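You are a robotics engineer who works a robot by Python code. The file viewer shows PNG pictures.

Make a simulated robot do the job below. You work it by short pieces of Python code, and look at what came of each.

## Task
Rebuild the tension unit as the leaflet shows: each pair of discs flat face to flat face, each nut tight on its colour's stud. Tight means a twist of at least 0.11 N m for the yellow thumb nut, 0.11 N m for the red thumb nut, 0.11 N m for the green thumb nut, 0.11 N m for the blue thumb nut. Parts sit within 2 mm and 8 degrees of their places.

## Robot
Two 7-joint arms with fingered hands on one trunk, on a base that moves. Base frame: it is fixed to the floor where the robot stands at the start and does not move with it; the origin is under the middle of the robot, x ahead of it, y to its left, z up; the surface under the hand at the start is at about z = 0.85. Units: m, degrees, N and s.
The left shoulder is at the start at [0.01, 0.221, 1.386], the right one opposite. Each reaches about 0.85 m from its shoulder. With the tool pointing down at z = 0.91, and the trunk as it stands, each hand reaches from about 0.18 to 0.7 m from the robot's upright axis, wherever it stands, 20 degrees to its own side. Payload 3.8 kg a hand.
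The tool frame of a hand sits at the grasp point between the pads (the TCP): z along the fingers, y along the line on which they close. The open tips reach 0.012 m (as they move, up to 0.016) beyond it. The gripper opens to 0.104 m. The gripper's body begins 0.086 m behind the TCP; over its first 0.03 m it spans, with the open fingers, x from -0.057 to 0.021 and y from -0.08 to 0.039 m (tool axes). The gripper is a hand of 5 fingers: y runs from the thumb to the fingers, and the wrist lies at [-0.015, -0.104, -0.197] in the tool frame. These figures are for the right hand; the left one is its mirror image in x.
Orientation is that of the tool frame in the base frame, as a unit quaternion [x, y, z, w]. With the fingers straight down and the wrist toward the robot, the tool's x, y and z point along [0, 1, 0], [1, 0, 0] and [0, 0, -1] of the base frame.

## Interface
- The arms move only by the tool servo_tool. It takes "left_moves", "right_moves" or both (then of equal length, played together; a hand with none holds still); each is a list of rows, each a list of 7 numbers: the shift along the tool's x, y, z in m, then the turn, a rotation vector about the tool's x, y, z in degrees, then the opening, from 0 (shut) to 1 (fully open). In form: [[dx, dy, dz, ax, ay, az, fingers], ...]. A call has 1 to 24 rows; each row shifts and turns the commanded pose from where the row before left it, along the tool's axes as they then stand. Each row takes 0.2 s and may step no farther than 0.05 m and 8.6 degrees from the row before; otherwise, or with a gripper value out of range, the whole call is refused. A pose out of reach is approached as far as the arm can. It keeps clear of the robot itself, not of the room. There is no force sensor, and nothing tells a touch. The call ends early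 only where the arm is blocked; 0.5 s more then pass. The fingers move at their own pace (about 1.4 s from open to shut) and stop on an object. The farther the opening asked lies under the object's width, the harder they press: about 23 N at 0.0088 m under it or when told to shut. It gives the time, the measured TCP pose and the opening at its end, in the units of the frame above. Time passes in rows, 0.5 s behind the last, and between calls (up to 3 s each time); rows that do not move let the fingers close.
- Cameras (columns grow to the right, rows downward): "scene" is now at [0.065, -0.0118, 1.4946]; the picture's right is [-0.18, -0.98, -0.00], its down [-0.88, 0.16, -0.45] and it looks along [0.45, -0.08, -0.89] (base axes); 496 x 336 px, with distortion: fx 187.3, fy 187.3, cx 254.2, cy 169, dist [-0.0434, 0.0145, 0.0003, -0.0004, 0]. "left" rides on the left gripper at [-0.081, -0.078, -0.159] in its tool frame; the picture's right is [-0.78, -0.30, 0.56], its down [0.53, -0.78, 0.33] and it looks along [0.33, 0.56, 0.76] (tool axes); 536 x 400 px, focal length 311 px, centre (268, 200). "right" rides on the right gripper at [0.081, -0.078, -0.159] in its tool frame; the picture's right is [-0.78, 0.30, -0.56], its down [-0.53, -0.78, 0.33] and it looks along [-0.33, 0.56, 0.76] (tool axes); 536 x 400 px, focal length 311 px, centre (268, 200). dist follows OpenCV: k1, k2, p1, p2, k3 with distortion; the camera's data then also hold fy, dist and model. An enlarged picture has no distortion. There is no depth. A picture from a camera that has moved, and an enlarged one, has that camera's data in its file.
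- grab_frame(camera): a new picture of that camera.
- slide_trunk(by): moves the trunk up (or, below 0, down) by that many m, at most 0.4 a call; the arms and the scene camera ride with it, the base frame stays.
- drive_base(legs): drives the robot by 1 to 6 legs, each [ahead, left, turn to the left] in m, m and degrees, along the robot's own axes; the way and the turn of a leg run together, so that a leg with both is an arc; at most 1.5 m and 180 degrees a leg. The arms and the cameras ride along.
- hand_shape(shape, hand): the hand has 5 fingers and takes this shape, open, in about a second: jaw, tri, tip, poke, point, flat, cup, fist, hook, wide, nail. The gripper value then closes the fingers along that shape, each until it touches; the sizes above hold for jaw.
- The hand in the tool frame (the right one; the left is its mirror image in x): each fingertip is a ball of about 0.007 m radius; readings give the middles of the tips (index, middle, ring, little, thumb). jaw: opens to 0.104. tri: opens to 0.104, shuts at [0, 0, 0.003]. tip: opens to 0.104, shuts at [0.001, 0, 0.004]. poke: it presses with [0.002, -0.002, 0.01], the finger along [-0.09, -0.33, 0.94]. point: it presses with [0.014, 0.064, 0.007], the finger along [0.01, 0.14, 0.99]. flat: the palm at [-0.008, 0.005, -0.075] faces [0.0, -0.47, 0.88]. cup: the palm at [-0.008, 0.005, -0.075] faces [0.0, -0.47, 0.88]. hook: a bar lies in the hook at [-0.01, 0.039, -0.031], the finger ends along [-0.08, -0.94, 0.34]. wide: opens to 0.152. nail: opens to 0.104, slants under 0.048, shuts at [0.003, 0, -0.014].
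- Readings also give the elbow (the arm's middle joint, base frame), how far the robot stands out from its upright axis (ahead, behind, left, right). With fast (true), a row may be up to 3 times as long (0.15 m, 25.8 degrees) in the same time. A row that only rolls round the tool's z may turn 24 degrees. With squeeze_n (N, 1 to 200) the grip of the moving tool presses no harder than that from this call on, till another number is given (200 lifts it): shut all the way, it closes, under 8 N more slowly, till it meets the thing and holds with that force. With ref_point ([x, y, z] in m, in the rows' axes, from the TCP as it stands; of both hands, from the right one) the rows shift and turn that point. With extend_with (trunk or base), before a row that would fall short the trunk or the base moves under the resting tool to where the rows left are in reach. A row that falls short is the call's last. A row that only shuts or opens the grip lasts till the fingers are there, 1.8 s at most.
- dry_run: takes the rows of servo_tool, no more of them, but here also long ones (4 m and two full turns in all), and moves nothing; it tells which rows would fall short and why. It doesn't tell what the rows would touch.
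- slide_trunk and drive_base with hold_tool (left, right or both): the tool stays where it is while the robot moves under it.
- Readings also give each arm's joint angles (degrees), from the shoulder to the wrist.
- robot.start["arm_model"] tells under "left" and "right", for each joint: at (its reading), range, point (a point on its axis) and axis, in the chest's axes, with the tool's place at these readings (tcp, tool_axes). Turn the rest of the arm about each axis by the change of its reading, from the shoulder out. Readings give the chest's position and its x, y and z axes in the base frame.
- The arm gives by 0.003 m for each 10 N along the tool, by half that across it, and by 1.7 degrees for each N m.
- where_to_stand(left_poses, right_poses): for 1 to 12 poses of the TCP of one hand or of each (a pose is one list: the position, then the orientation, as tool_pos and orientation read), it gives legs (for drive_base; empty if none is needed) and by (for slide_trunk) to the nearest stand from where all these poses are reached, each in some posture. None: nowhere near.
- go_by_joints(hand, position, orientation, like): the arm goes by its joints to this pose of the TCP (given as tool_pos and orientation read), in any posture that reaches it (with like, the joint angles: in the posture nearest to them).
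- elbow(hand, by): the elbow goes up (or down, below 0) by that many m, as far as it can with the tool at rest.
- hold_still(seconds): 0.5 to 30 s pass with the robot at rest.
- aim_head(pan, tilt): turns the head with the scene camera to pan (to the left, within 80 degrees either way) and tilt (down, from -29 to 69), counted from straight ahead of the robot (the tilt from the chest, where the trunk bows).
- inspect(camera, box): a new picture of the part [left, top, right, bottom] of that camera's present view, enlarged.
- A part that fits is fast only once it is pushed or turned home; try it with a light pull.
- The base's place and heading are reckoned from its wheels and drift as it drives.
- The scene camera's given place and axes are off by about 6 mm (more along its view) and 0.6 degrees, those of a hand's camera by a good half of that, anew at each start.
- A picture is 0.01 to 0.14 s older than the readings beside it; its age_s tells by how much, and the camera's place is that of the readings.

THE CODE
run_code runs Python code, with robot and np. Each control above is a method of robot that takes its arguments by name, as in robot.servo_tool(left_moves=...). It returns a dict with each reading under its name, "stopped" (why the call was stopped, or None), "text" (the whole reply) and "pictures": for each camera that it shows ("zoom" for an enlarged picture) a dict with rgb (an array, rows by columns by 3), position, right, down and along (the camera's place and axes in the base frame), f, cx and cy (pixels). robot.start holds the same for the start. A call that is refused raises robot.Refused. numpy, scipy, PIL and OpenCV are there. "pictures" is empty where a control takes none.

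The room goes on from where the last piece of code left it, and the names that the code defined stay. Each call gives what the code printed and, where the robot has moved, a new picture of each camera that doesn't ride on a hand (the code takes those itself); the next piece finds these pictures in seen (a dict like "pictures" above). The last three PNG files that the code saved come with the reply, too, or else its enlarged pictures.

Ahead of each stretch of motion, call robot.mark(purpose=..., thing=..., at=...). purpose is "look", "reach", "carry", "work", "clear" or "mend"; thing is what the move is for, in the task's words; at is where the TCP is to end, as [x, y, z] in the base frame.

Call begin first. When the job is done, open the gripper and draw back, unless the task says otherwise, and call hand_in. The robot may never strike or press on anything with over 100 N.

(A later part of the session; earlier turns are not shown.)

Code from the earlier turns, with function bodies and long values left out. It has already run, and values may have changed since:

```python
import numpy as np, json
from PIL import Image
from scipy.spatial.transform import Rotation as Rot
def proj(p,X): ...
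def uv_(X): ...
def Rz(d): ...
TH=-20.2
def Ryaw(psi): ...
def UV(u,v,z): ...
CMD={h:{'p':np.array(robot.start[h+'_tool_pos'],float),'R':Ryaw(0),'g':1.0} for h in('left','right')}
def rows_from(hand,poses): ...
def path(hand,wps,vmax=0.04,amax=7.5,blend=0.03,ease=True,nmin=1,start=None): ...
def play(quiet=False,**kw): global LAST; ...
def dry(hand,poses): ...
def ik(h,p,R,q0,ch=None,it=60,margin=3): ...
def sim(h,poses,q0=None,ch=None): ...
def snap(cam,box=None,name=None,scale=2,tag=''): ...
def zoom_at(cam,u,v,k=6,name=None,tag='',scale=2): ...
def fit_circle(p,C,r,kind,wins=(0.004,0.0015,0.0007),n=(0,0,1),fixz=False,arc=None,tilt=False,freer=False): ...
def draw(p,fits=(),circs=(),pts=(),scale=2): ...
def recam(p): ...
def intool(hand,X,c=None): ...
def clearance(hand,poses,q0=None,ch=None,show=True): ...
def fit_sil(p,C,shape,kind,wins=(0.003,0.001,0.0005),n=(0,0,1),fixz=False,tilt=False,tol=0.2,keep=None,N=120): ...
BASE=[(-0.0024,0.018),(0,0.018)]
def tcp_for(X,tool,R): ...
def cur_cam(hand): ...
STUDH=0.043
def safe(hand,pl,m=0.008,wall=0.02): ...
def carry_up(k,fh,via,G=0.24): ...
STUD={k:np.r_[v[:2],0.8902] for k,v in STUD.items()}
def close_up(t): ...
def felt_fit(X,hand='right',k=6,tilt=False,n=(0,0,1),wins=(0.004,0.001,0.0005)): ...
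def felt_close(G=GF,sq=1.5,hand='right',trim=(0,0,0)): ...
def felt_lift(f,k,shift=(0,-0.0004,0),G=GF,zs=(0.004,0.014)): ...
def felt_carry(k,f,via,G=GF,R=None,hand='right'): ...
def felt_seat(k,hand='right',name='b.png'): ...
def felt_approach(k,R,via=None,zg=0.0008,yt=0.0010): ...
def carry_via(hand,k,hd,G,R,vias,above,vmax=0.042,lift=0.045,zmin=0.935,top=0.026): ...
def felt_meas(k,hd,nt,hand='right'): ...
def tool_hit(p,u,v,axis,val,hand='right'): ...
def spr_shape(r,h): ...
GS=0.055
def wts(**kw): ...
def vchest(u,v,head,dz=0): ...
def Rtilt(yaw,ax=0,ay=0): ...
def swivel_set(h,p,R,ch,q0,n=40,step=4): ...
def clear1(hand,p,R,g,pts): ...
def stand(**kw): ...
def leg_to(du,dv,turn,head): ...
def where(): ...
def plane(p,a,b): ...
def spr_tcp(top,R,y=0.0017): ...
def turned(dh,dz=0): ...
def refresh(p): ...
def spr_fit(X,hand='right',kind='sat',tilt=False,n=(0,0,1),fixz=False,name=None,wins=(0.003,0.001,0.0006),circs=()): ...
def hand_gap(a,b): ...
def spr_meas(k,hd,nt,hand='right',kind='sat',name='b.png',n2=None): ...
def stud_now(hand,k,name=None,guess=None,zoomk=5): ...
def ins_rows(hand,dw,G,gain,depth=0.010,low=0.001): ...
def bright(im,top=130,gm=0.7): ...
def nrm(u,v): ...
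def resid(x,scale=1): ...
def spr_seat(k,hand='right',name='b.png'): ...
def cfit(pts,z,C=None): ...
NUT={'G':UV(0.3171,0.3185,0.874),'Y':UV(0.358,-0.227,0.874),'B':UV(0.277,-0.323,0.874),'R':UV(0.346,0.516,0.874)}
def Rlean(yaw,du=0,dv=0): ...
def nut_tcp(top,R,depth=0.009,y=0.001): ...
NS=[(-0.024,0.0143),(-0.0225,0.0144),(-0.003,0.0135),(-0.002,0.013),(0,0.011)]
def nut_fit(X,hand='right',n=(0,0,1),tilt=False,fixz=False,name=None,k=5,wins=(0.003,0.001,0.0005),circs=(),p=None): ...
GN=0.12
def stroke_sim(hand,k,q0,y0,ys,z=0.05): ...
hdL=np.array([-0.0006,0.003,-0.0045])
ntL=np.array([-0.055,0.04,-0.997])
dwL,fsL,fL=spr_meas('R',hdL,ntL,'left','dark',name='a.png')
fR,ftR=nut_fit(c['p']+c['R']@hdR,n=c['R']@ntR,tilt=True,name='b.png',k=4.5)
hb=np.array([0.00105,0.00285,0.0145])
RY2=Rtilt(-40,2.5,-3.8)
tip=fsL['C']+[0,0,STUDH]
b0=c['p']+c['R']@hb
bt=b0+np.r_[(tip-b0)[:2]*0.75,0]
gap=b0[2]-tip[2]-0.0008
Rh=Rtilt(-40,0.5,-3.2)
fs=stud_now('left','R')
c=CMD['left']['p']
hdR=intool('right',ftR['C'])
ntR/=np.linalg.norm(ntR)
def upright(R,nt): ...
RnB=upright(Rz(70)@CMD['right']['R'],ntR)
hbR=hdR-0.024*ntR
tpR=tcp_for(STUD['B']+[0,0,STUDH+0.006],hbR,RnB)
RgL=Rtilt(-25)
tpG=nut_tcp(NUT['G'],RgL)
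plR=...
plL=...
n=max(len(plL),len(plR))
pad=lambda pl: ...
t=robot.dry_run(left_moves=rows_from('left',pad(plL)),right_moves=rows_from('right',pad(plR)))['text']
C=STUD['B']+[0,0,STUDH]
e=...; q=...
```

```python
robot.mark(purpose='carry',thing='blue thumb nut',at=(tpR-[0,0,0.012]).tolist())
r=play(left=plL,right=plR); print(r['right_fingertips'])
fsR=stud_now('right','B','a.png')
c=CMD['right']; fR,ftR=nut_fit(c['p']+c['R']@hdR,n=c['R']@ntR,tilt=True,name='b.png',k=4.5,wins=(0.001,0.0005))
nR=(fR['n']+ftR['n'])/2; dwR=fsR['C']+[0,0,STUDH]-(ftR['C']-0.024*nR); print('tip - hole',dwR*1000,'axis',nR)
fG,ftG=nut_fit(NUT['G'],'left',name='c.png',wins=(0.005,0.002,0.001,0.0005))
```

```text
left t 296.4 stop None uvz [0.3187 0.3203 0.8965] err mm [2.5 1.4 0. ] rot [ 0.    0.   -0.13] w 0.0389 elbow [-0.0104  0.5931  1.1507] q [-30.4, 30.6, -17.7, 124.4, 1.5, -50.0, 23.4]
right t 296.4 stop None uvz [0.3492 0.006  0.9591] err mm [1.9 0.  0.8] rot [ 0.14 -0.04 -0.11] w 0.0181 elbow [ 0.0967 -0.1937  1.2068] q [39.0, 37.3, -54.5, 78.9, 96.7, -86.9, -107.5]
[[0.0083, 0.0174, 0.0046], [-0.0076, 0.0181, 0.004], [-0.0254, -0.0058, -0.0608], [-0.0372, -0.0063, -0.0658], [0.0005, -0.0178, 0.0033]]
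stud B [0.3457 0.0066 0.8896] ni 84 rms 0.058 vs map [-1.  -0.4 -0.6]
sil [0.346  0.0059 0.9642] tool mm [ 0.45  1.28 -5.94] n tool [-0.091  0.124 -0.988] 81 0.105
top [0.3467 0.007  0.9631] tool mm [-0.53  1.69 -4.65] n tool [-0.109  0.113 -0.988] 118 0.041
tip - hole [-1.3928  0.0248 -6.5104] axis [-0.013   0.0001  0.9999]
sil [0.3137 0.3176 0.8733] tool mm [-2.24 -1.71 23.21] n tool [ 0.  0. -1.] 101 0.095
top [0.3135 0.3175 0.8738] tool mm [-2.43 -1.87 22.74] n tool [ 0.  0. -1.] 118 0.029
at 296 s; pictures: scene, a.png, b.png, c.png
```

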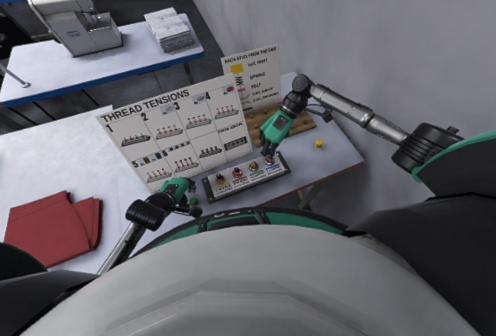

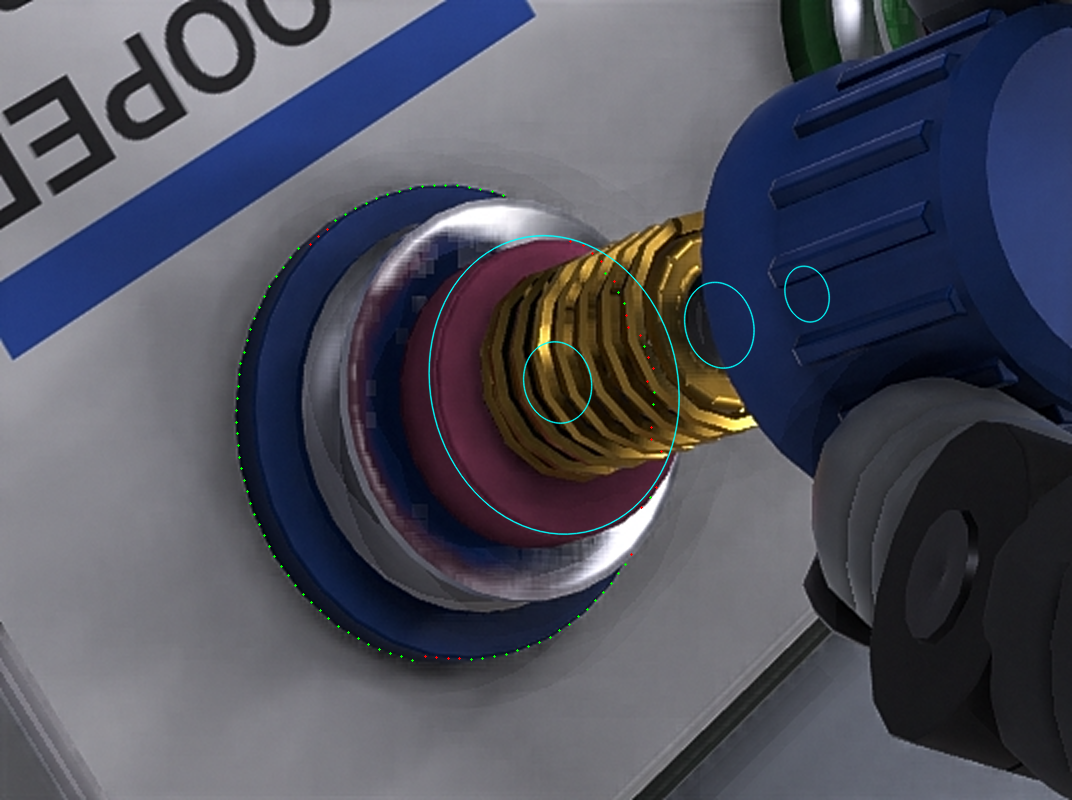

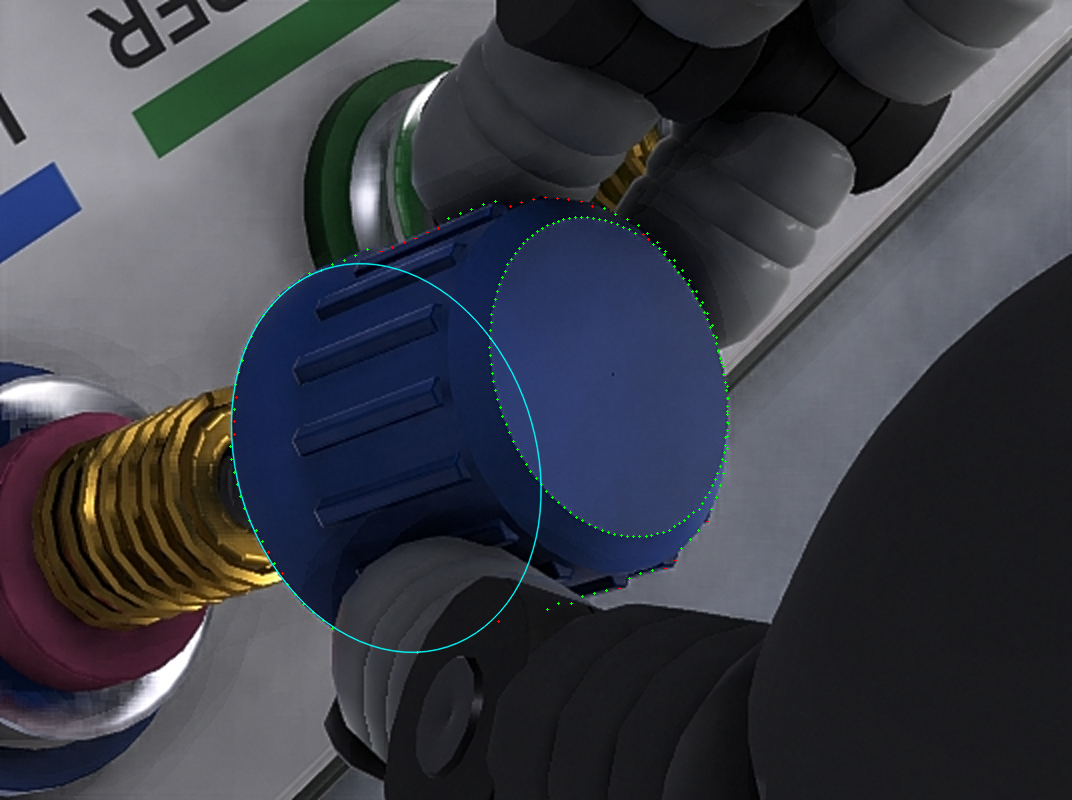

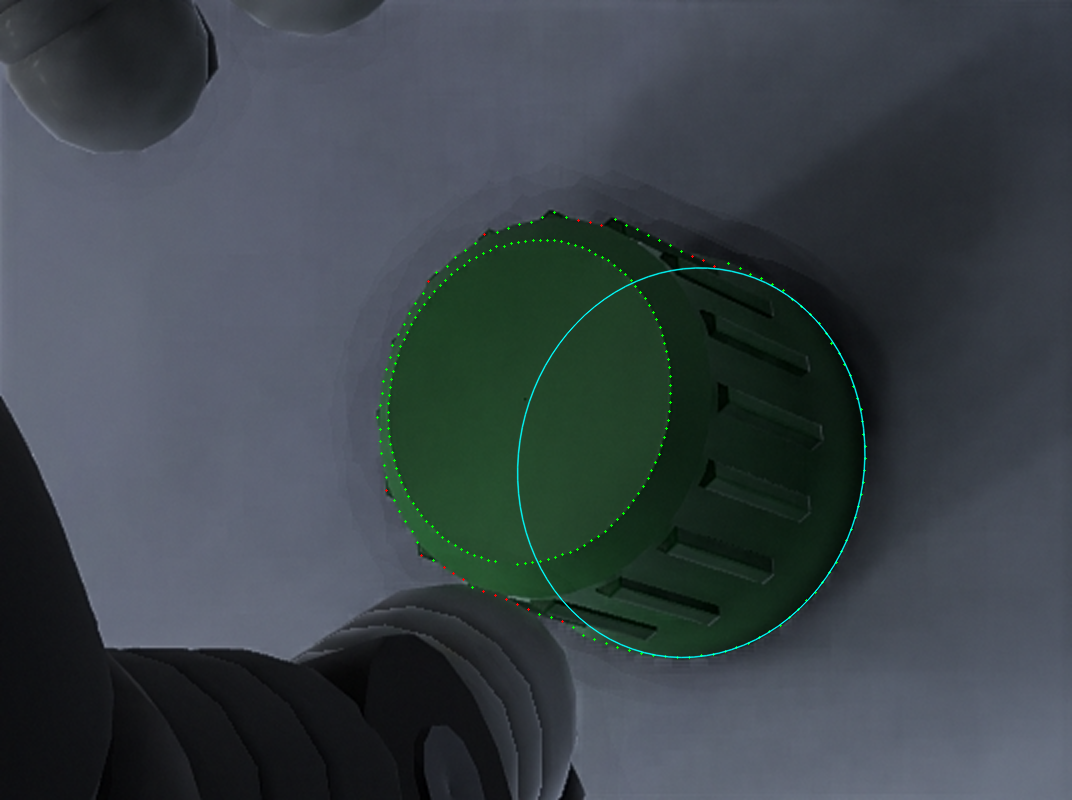

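```python
import inspect as _insp
c=CMD['right']
top=c['p']+c['R']@hdR
print('nut top',uv_(top),'bottom',uv_(c['p']+c['R']@hbR),'stud',uv_(STUD['B']))
p=snap('right',name='a.png')
f,ft=nut_fit(top,'right',n=c['R']@ntR,tilt=True,name='b.png',k=4)
fs=stud_now('right','B',name='c.png',zoomk=4)
```

```text
nut top [0.3467 0.007  0.9632] bottom [0.3467 0.007  0.9392] stud [0.3467 0.007  0.8902]
sil [0.346  0.0058 0.9642] tool mm [ 0.49  1.19 -5.98] n tool [-0.088  0.116 -0.989] 79 0.119
top [0.3467 0.0069 0.9632] tool mm [-0.49  1.65 -4.73] n tool [-0.111  0.112 -0.987] 116 0.041
stud B [0.3457 0.0067 0.8895] ni 83 rms 0.061 vs map [-1.  -0.3 -0.7]
at 296 s; pictures: a.png, b.png, c.png
```

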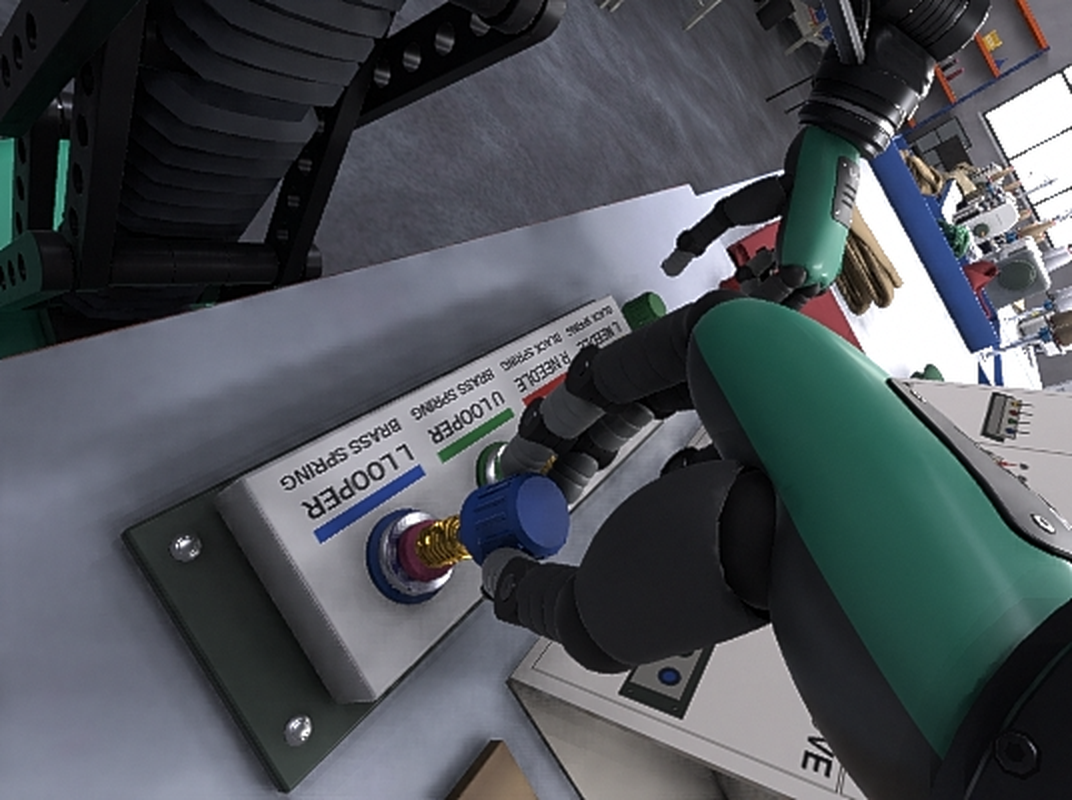

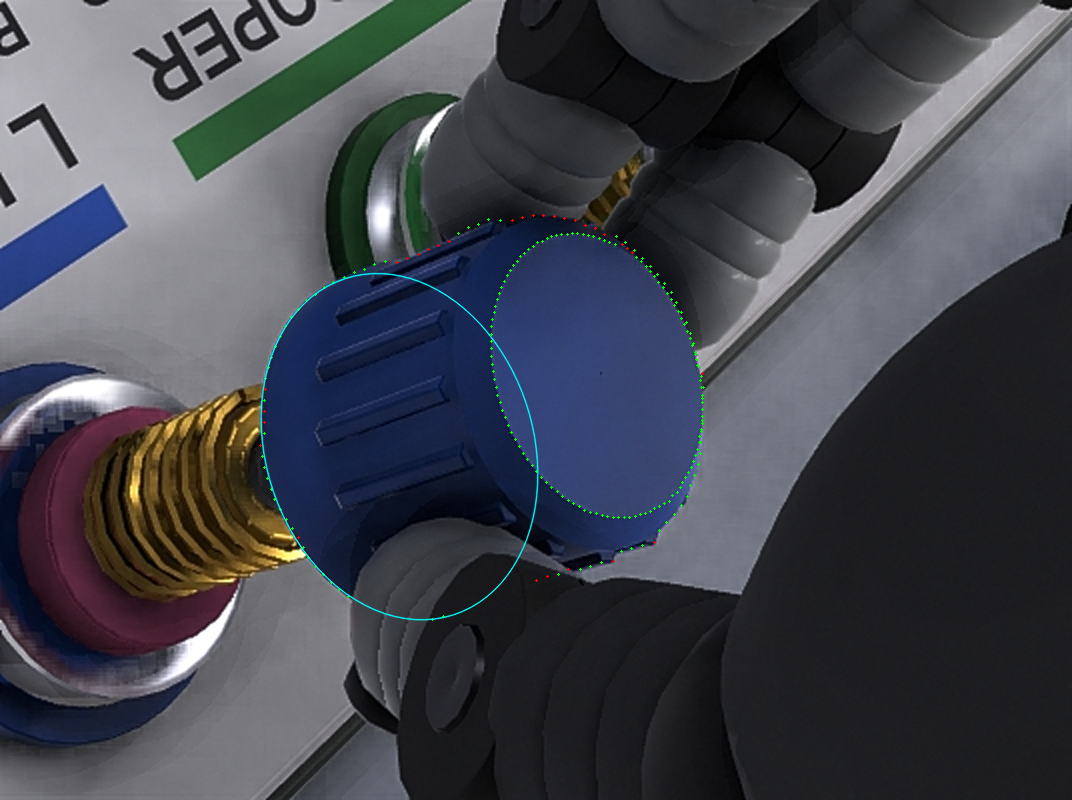

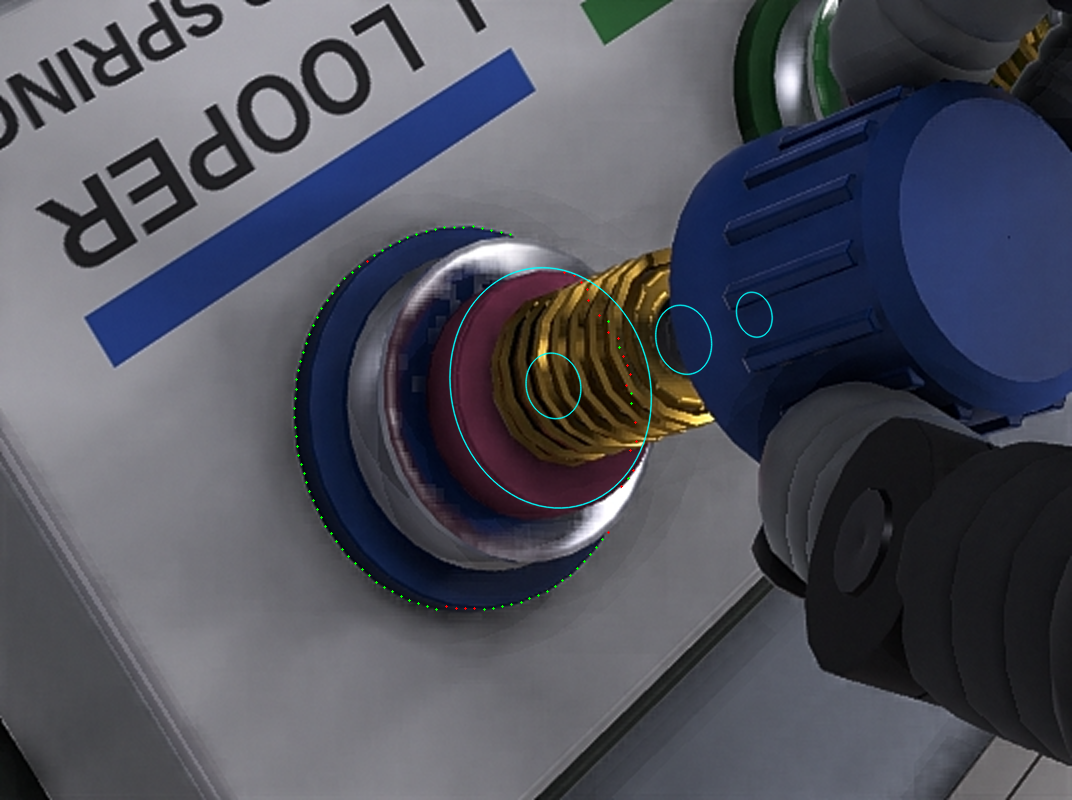

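```python
c=CMD['right']
tip=fs['C']+[0,0,STUDH]; hole=c['p']+c['R']@hbR
dwR=tip-hole; print(dwR*1000)
robot.mark(purpose="carry",thing="blue thumb nut",at=[float(x) for x in c['p']+dwR-[0,0,0.004]])
cc=c['p']+np.r_[dwR[:2],0]*0.85; gap=-dwR[2]
r=play(right=[(cc-[0,0,z],c['R'],GN) for z in (gap-0.004,gap-0.002,gap-0.0005,gap+0.0015,gap+0.003)])
c=CMD['right']
f,ft=nut_fit(c['p']+c['R']@hdR,'right',n=c['R']@ntR,tilt=True,name='b.png',k=4)
fs=stud_now('right','B',name='c.png',zoomk=4)
print('top above ring',(ft['C']-fs['C'])*1000)
```

```text
[-1.0064  0.0788 -6.7374]
right t 297.8 stop None uvz [0.3477 0.0077 0.9488] err mm [1.2 1.9 0.3] rot [ 0.03 -0.05 -0.12] w 0.0181 elbow [ 0.0941 -0.1882  1.203 ] q [38.3, 36.9, -54.7, 77.9, 96.1, -86.2, -108.6]
sil [0.3458 0.0064 0.9537] tool mm [-0.35  1.45 -4.98] n tool [-0.109  0.12  -0.987] 81 0.107
top [0.3459 0.0067 0.9534] tool mm [-0.53  1.63 -4.68] n tool [-0.106  0.118 -0.987] 115 0.042
stud B [0.3464 0.0062 0.8895] ni 81 rms 0.049 vs map [-0.3 -0.8 -0.7]
top above ring [-0.2988  0.6552 63.8845]
at 298 s; pictures: scene, b.png, c.png
```

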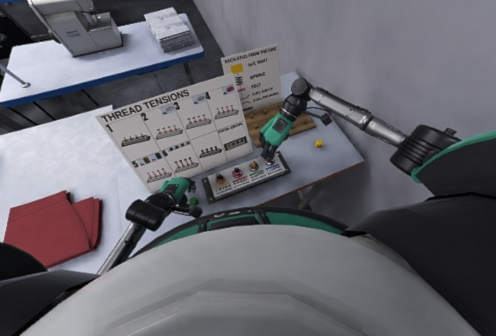

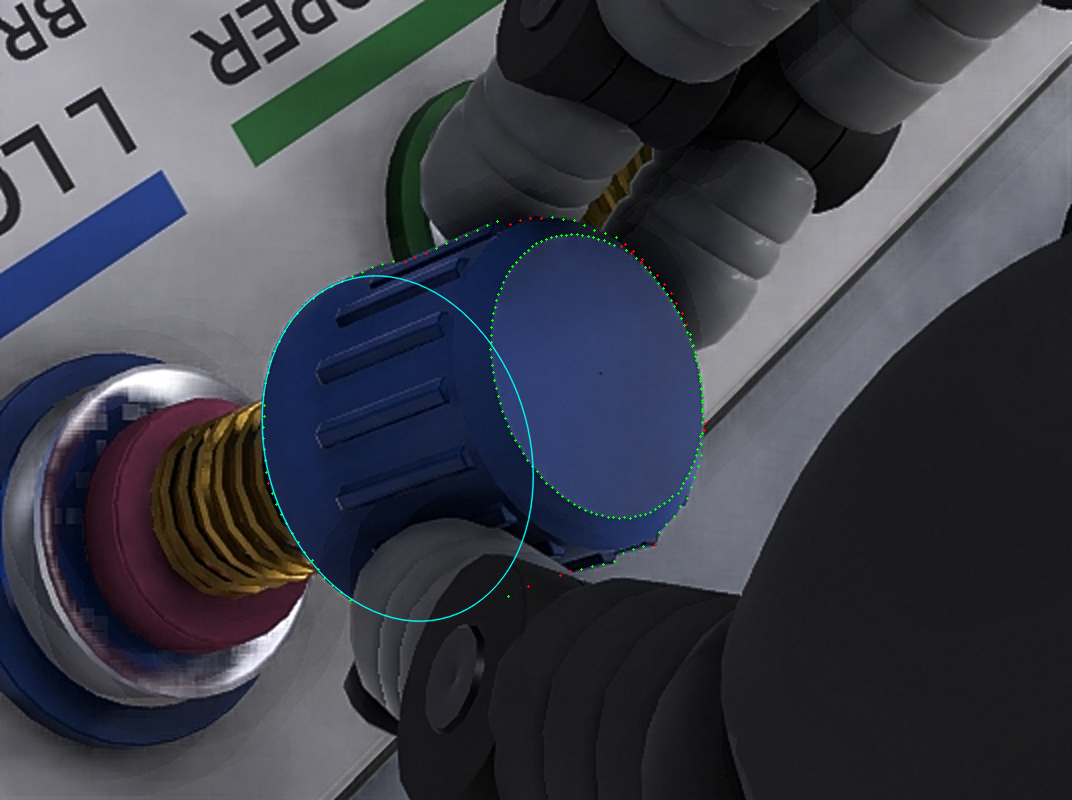

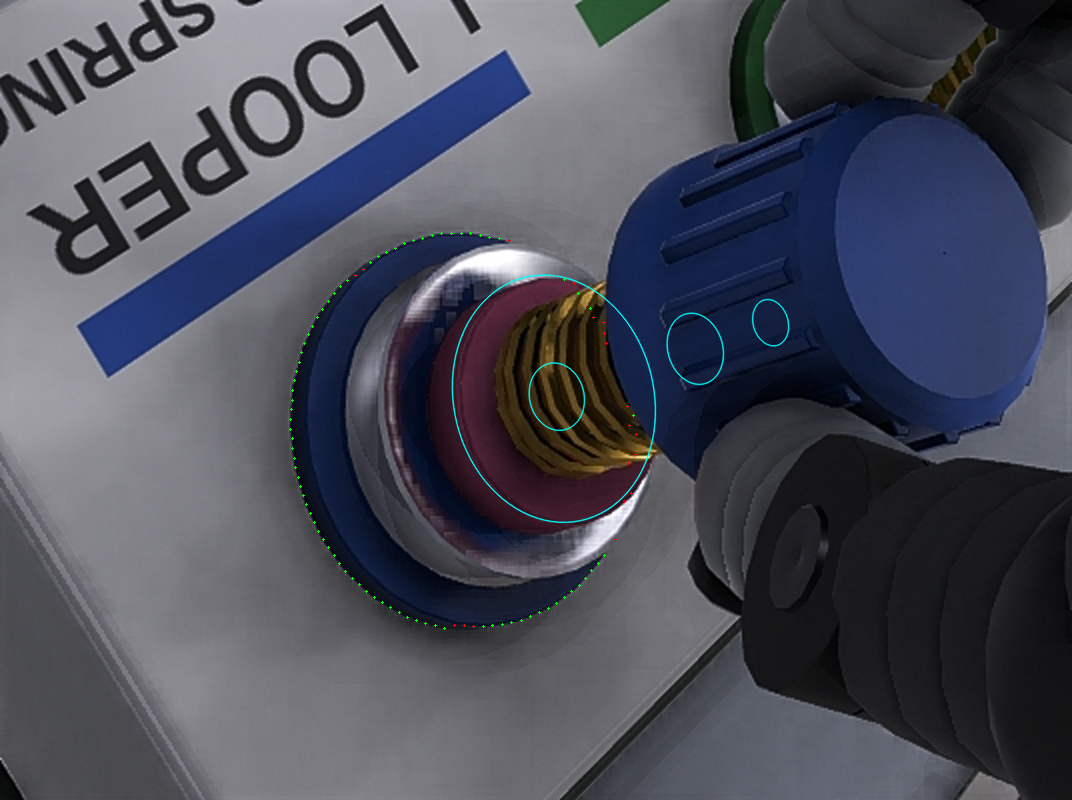

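```python
def nut_state(hand,k,hd,nt,name='b.png',tilt=True,zk=3.2,quiet=False,h=None):
    c=CMD[hand]; X=c['p']+c['R']@hd
    q=proj(cur_cam(hand),X-[0,0,0.008]); p=recam(zoom_at(hand,*q,5))
    f=fit_sil(p,X,NS,'sat',wins=(0.003,0.001,0.0005),tilt=False,n=c['R']@nt,tol=0.25)
    ft=fit_circle(p,X,0.011,'rgb',wins=(0.002,0.001,0.0005,0.0003),n=c['R']@nt,tilt=tilt)
    q=proj(cur_cam(hand),STUD[k]+[0,0,0.008]); p2=recam(zoom_at(hand,*q,5))
    fs=fit_sil(p2,STUD[k],BASE,'sat',wins=(0.004,0.002,0.001,0.0005))
    print('top tool',(intool(hand,ft['C'])*1000).round(2),'n tool',(c['R'].T@ft['n']).round(3),'n w',ft['n'].round(3),ft['ni'],round(ft['rms'],3),'| ring',uv_(fs['C']),fs['ni'],round(fs['rms'],3),'| top-ring',((ft['C']-fs['C'])*1000).round(2))
    if name:
        q=proj(cur_cam(hand),STUD[k]+[0,0,0.035]); p3=recam(zoom_at(hand,*q,zk))
        Image.fromarray(draw(p3,[],circs=[(ft['C'],0.011,ft['n']),(fs['C'],0.018)])).save(name)
    return ft,fs
print(BASE,NS)
c=CMD['right']
r=play(right=[(c['p']-[0,0,z],c['R'],GN) for z in (0.002,0.0035)])
ft,fs=nut_state('right','B',hdR,ntR)
```

```text
[(-0.0024, 0.018), (0, 0.018)] [(-0.024, 0.0143), (-0.0225, 0.0144), (-0.003, 0.0135), (-0.002, 0.013), (0, 0.011)]
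right t 299.0 stop None uvz [0.3486 0.0056 0.9454] err mm [ 2.1 -0.2  0.4] rot [ 0.04 -0.16 -0.24] w 0.0179 elbow [ 0.0942 -0.1876  1.2013] q [38.2, 36.7, -54.8, 77.4, 96.0, -86.0, -109.0]
top tool [-0.9   1.3  -5.15] n tool [-0.118  0.115 -0.986] n w [0.005 0.    1.   ] 119 0.033 | ring [0.3462 0.0064 0.8892] 82 0.056 | top-ring [ 0.22  0.02 61.2 ]
at 299 s; pictures: scene, b.png
```

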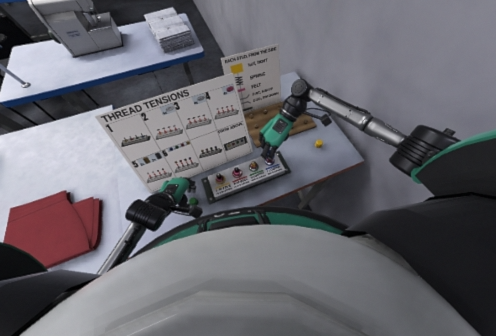

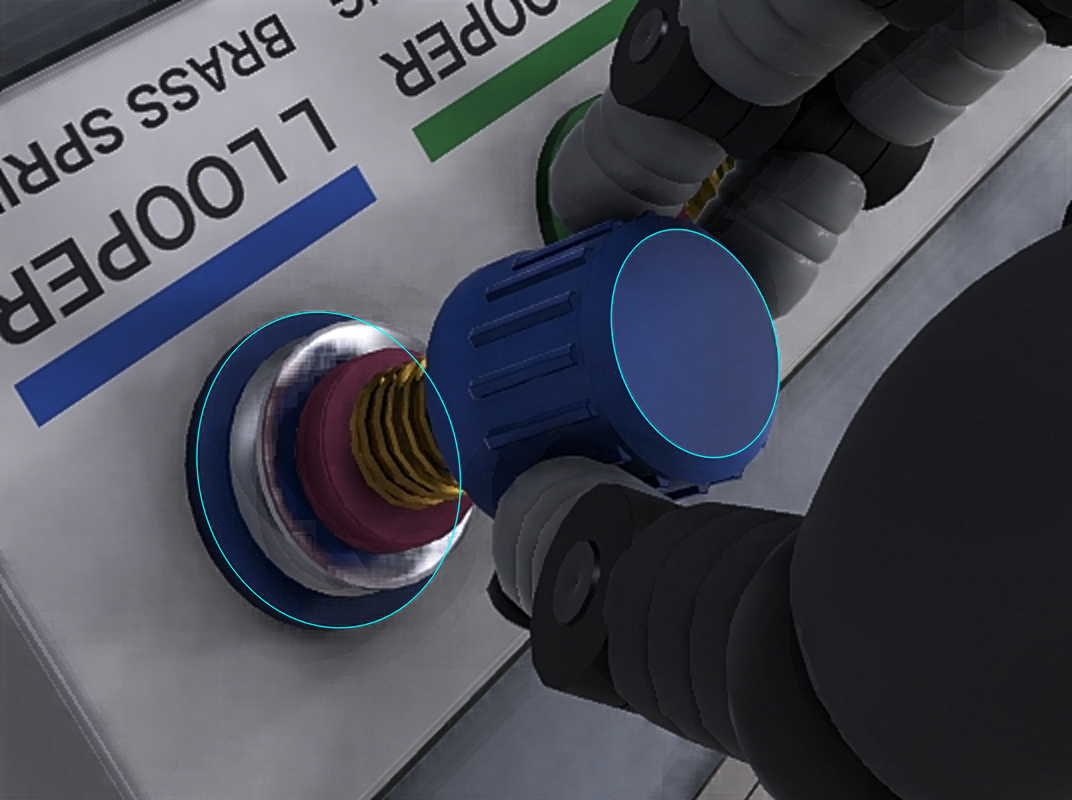

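```python
def turn_poses(hand,axis_xy,ang,dz=0,step=8.4,g=None,start=None,ease=True):
    c=start or CMD[hand]; g=c['g'] if g is None else g
    n=int(np.ceil(abs(ang)/step+(0.9 if ease else 0)-1e-9)); w=np.ones(n)
    if ease and n>=3: w[0]=0.55; w[-1]=0.55
    s=np.cumsum(w)/w.sum(); A=np.r_[axis_xy[:2],0]
    return [(A+Rz(ang*t)@(c['p']-A)+[0,0,dz*t],Rz(ang*t)@c['R'],g) for t in s]
def yaw_of(R): 
    y=R[:,1]; return np.degrees(np.arctan2(y[1],y[0]))-TH
print(yaw_of(CMD['right']['R']), yaw_of(CMD['left']['R']))
ps=turn_poses('right',fs['C'],-180,dz=-0.001)
print(len(ps)); dry('right',ps)
L=CMD['left']
print([round(hand_gap((L['p'],L['R']),(p_,R_)),3) for p_,R_,g_ in ps[::3]])
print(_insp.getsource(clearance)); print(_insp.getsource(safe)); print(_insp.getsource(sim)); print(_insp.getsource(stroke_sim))
```

```text
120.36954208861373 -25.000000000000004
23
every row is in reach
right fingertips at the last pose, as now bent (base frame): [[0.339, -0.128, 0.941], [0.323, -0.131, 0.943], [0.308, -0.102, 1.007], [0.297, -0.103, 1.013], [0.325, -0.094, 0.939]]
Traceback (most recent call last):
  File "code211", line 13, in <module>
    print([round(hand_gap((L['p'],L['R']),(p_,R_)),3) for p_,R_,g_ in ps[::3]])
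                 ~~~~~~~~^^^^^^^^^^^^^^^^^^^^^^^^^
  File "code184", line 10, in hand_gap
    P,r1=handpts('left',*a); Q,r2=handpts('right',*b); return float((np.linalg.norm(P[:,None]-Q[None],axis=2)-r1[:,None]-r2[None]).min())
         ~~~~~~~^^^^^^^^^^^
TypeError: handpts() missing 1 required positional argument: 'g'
at 299 s; pictures: scene
```

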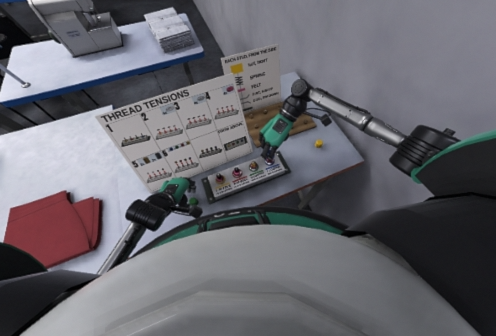

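```python
print([round(hand_gap((L['p'],L['R'],L['g']),q_),3) for q_ in ps[::3]])
```

```text
[0.24, 0.238, 0.235, 0.206, 0.147, 0.107, 0.11, 0.109]
at 299 s; pictures: none, as the robot has not moved
```

```python
safe('right',ps)
hd=intool('right',ft['C']); nt=CMD['right']['R'].T@ft['n']
robot.mark(purpose="work",thing="blue thumb nut",at=[float(x) for x in CMD['right']['p']])
AX=(fs['C']+ft['C'])/2
ps=turn_poses('right',AX,-90,dz=-0.0006)
r=play(right=ps)
ft,fs=nut_state('right','B',hd,nt)
```

```text
right clear {'wall': (0.084, 7, 38), 'L1': (0.091, 14, 4), 'L2': (0.279, 18, 5), 'ik': 0.0002} q end [ -4.  -2. -30. 103. -48. -94.  68.]
right t 301.8 stop None uvz [0.3463 0.0081 0.9444] err mm [0.7 1.8 0. ] rot [ 0.39 -0.05  0.08] w 0.0182 elbow [-0.0517 -0.2092  1.1783] q [2.1, 49.0, -37.7, 117.0, 29.2, -41.5, 4.4]
top tool [-0.68  2.08 -5.33] n tool [-0.113  0.115 -0.987] n w [-0.001  0.     1.   ] 118 0.043 | ring [0.3468 0.0068 0.8891] 82 0.054 | top-ring [ 0.11  0.13 60.87]
at 302 s; pictures: scene, b.png
```

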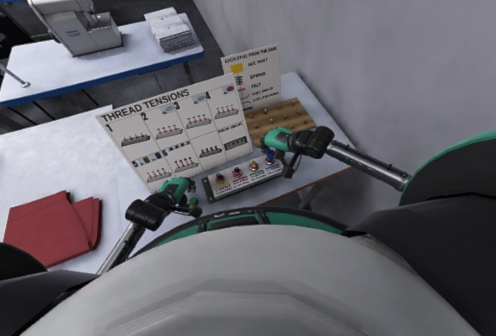

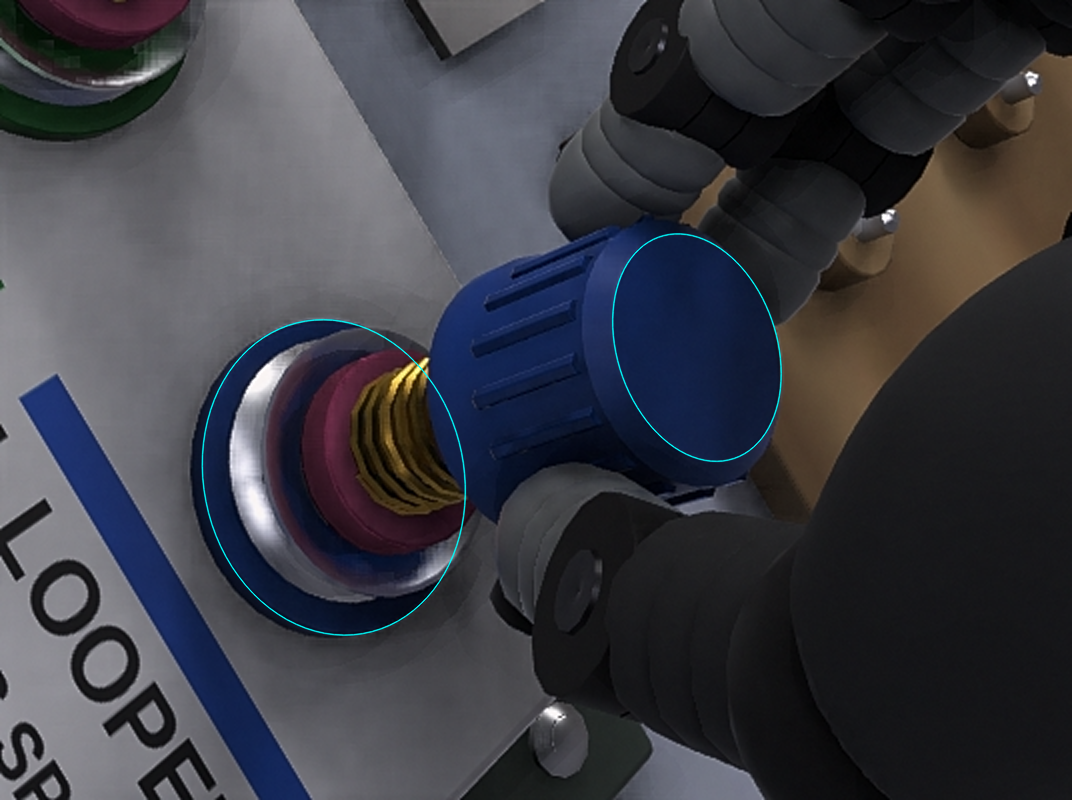

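```python
hd=intool('right',ft['C']); nt=CMD['right']['R'].T@ft['n']
AX=(fs['C']+ft['C'])/2
for a in (-130,-120,-110):
    ps=turn_poses('right',AX,a,dz=-0.0005); t=dry('right',ps); clearance('right',ps)
    print([round(hand_gap((L['p'],L['R'],L['g']),q_),3) for q_ in ps[::3]])
```

```text
every row is in reach
right fingertips at the last pose, as now bent (base frame): [[0.328, -0.131, 0.94], [0.313, -0.123, 0.943], [0.321, -0.091, 1.007], [0.312, -0.084, 1.013], [0.338, -0.096, 0.939]]
right clear {'wall': (0.12, 0, 38), 'L1': (0.047, 16, 26), 'L2': (0.24, 16, 26), 'ik': 0} q end [   8.  -19.  -18.   83.  -58. -111.   93.]
[0.165, 0.116, 0.103, 0.112, 0.112, 0.145]
every row is in reach
right fingertips at the last pose, as now bent (base frame): [[0.331, -0.131, 0.94], [0.315, -0.126, 0.943], [0.317, -0.093, 1.007], [0.307, -0.087, 1.013], [0.335, -0.095, 0.939]]
right clear {'wall': (0.12, 0, 38), 'L1': (0.061, 15, 26), 'L2': (0.258, 15, 26), 'ik': 0} q end [   4.  -16.  -22.   88.  -57. -107.   87.]
[0.165, 0.117, 0.103, 0.113, 0.111, 0.135]
every row is in reach
right fingertips at the last pose, as now bent (base frame): [[0.334, -0.13, 0.94], [0.318, -0.128, 0.943], [0.314, -0.095, 1.007], [0.303, -0.092, 1.013], [0.332, -0.094, 0.939]]
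right clear {'wall': (0.121, 0, 38), 'L1': (0.078, 13, 26), 'L2': (0.278, 13, 26), 'ik': 0} q end [   1.  -12.  -25.   93.  -55. -103.   80.]
[0.164, 0.115, 0.104, 0.11, 0.116]
at 302 s; pictures: scene
```

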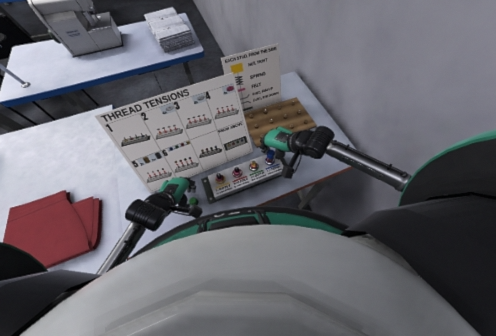

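```python
ps=turn_poses('right',AX,-115,dz=-0.0005)
r=play(right=ps)
ft,fs=nut_state('right','B',hd,nt)
```

```text
right t 305.3 stop None uvz [0.3471 0.0087 0.9448] err mm [0.3 0.4 0.9] rot [ 0.01 -0.   -0.24] w 0.0181 elbow [0.0404 0.0075 1.0988] q [10.0, -1.2, -35.5, 90.7, -38.8, -114.7, 93.0]
top tool [-0.48  1.93 -5.94] n tool [-0.115  0.117 -0.986] n w [-0.002 -0.     1.   ] 118 0.037 | ring [0.3472 0.007  0.8893] 79 0.053 | top-ring [ 0.03  0.09 60.74]
at 305 s; pictures: scene, b.png
```

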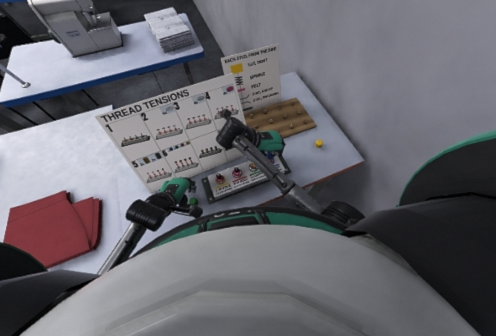

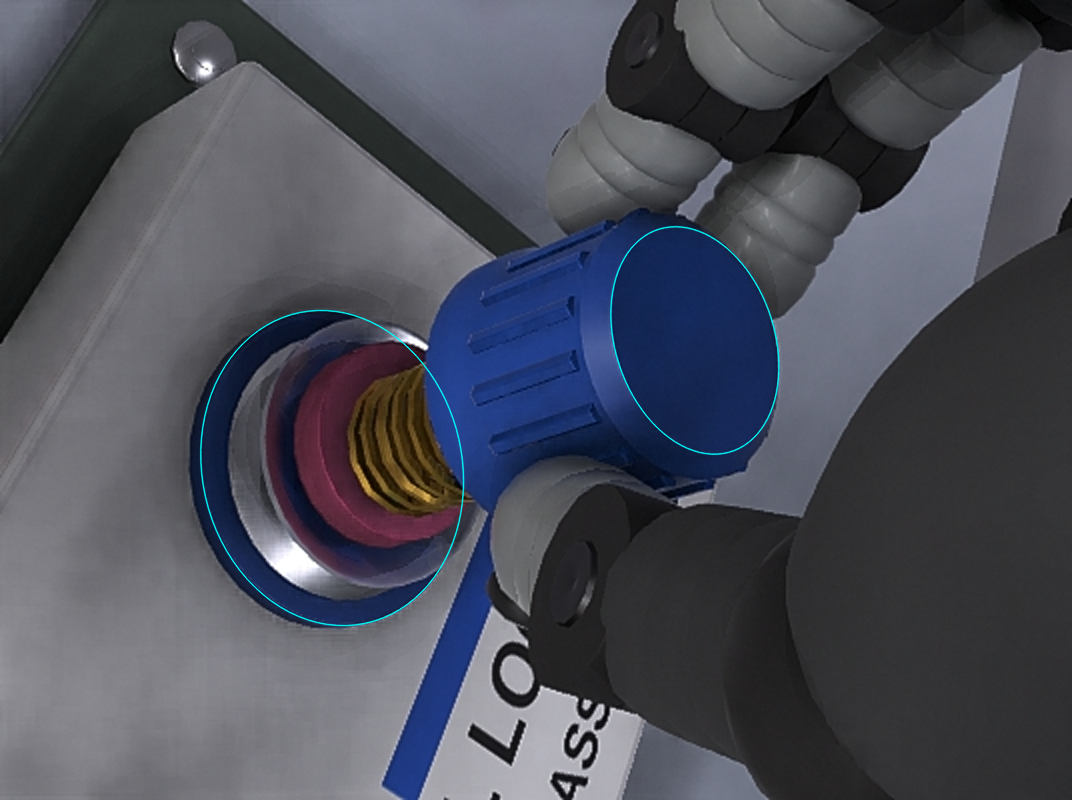

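```python
def rows_from(hand,poses):
    p,R=CMD[hand]['p'],CMD[hand]['R']; rows=[]
    for p2,R2,g in poses:
        r_=np.r_[R.T@(p2-p),Rot.from_matrix(R.T@R2).as_rotvec(degrees=True)]; r_[np.abs(r_)<1e-9]=0
        rows.append([float(x) for x in (*r_,min(1,max(0,g)))]); p,R=p2,R2
    return rows
def roll_poses(P,y0,y1,g,step=20,ease=(True,True)):
    a=y1-y0; e0=[0.4,0.75] if ease[0] else []; e1=[0.7,0.35] if ease[1] else []
    n=max(0,int(np.ceil(abs(a)/step-sum(e0)-sum(e1)-1e-9))); w=np.array(e0+[1]*n+e1); s=np.cumsum(w)/w.sum()
    return [(np.array(P,float),Ryaw(y0+a*t+TH),g) for t in s]
print([(j.get('range')) for j in robot.start['arm_model']['right']['joints']] if 'joints' in robot.start['arm_model']['right'] else robot.start['arm_model']['right'])
c=CMD['right']; y0=yaw_of(c['R']); print(y0)
PB=UV(0.3468,0.0068,0.9435); GO=0.40
ps=[(c['p'],c['R'],GO)]+path('right',[(PB,Ryaw(y0+13+TH),GO)],amax=8.4,ease=False,start=dict(c,g=GO))
print(len(ps))
for y1 in (200,185,170):
    pr=ps+roll_poses(PB,y0+13,y1,GO,20,(False,True)); print(y1,len(pr)); dry('right',pr); clearance('right',pr)
```

```text
{'at': [3.51, 23.63, 32.6, 116.76, 35.54, -95.14, -15.16], 'range': [[-66.0, 170.0], [-23.0, 147.0], [-147.0, 147.0], [2.0, 144.0], [-164.0, 164.0], [-115.0, 115.0], [-172.0, 172.0]], 'point': [[0.0398, -0.1519, 0.0003], [0.0398, -0.221, 0.0003], [0.0447, -0.2561, -0.0798], [0.0807, -0.3526, -0.2588], [0.1681, -0.3971, -0.2112], [0.3273, -0.4552, -0.0662], [0.3604, -0.4552, -0.1101]], 'axis': [[0.0, -1.0, 0.0001], [-0.9981, 0.0, -0.0613], [0.0562, -0.4009, -0.9144], [-0.5585, -0.7718, 0.3041], [0.7137, -0.2603, 0.6503], [-0.2087, -0.9652, -0.1573], [0.602, -0.0001, -0.7985]], 'slides': [False, False, False, False, False, False, False], 'tcp': [0.4318, -0.4402, -0.2634], 'tool_axes':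 [[0.0, 1.0, -0.0001], [1.0, 0.0, 0.0003], [0.0003, -0.0001, -1.0]]}
-84.63045791138626
3
200 18
every row is in reach
right fingertips at the last pose, as now bent (base frame): [[0.312, -0.122, 0.939], [0.311, -0.105, 0.94], [0.335, -0.088, 1.005], [0.336, -0.076, 1.01], [0.347, -0.113, 0.941]]
right clear {'wall': (0.098, 9, 38), 'L1': (0.065, 15, 29), 'L2': (0.254, 15, 29), 'ik': 0.0002} q end [  56.   20.  -81.   71.   73. -112. -160.]
185 17
every row is in reach
right fingertips at the last pose, as now bent (base frame): [[0.31, -0.117, 0.939], [0.313, -0.1, 0.94], [0.341, -0.09, 1.005], [0.345, -0.079, 1.01], [0.346, -0.118, 0.941]]
right clear {'wall': (0.098, 8, 38), 'L1': (0.065, 16, 29), 'L2': (0.254, 15, 29), 'ik': 0.0002} q end [  54.   21.  -76.   69.   77. -110. -149.]
170 17
every row is in reach
right fingertips at the last pose, as now bent (base frame): [[0.309, -0.112, 0.939], [0.317, -0.097, 0.94], [0.346, -0.094, 1.005], [0.353, -0.084, 1.01], [0.344, -0.122, 0.941]]
right clear {'wall': (0.097, 9, 38), 'L1': (0.069, 0, 26), 'L2': (0.253, 16, 29), 'ik': 0.0002} q end [  52.   23.  -71.   68.   81. -107. -139.]
at 305 s; pictures: scene
```

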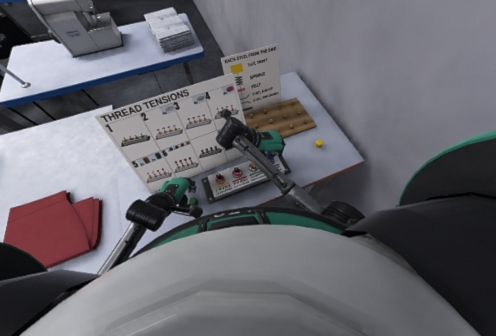

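```python
pr=ps+roll_poses(PB,y0+13,180,GO,18,(False,True))
robot.mark(purpose="work",thing="blue thumb nut",at=[float(x) for x in PB])
r=play(right=pr)
UP=np.array([0,0,-1.])
ft,fs=nut_state('right','B',intool('right',UV(0.3468,0.0068,0.950)),UP)
```

```text
right t 310.3 stop None uvz [0.3466 0.0087 0.9432] err mm [-0.2  1.9 -0.3] rot [0.09 0.07 0.25] w 0.0423 elbow [ 0.1781 -0.1322  1.2322] q [56.3, 22.3, -79.8, 68.4, 82.7, -106.7, -145.4]
top tool [ 0.96 -1.86 -9.92] n tool [ 0.082 -0.068 -0.994] n w [ 0.036 -0.101  0.994] 84 0.089 | ring [0.348  0.0065 0.8903] 79 0.052 | top-ring [ 0.41 -0.83 63.17]
at 310 s; pictures: scene, b.png
```

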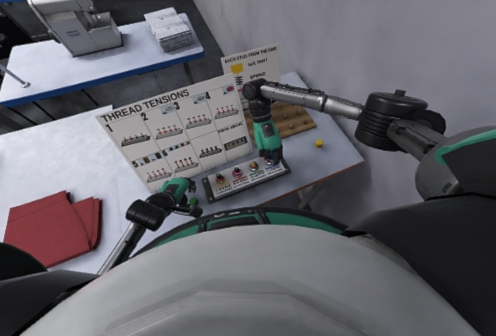

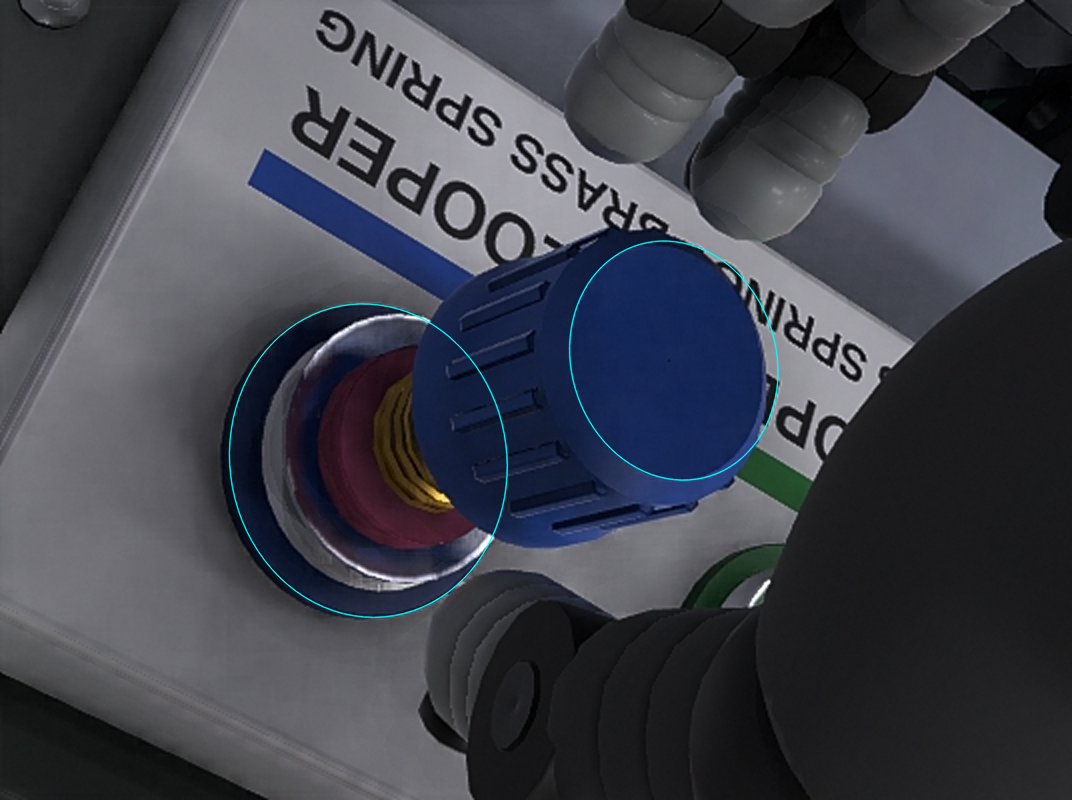

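```python
def nut_h(hand,k,h0,name='b.png',zk=3.2,wins=(0.0012,0.0006,0.0003),tilt=False):
    q=proj(cur_cam(hand),STUD[k]+[0,0,0.008]); p2=recam(zoom_at(hand,*q,5))
    fs=fit_sil(p2,STUD[k],BASE,'sat',wins=(0.004,0.002,0.001,0.0005))
    X=fs['C']+[0,0,h0]
    q=proj(cur_cam(hand),X-[0,0,0.008]); p=recam(zoom_at(hand,*q,5))
    ft=fit_circle(p,X,0.011,'rgb',wins=wins,tilt=tilt)
    # height from the line of sight alone, with the nut held on the stud's axis
    o=p['position']; d=ft['C']-o; t=np.dot(fs['C'][:2]-o[:2],d[:2])/np.dot(d[:2],d[:2]); hl=(o+t*d-fs['C'])[2]
    print('top tool',(intool(hand,ft['C'])*1000).round(2),'n w',ft['n'].round(3),ft['ni'],round(ft['rms'],3),'| ring',uv_(fs['C']),fs['ni'],round(fs['rms'],3),'| top-ring',((ft['C']-fs['C'])*1000).round(2),'h by ray',round(hl*1000,2))
    if name:
        q=proj(cur_cam(hand),STUD[k]+[0,0,0.035]); p3=recam(zoom_at(hand,*q,zk))
        Image.fromarray(draw(p3,[],circs=[(ft['C'],0.011,ft['n']),(fs['C'],0.018)])).save(name)
    return ft,fs
ft,fs=nut_h('right','B',0.0605)
```

```text
top tool [ 0.11 -1.04 -7.2 ] n w [0. 0. 1.] 101 0.046 | ring [0.348  0.0065 0.8902] 79 0.05 | top-ring [-0.06  0.24 60.49] h by ray 60.82
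at 310 s; pictures: b.png
```

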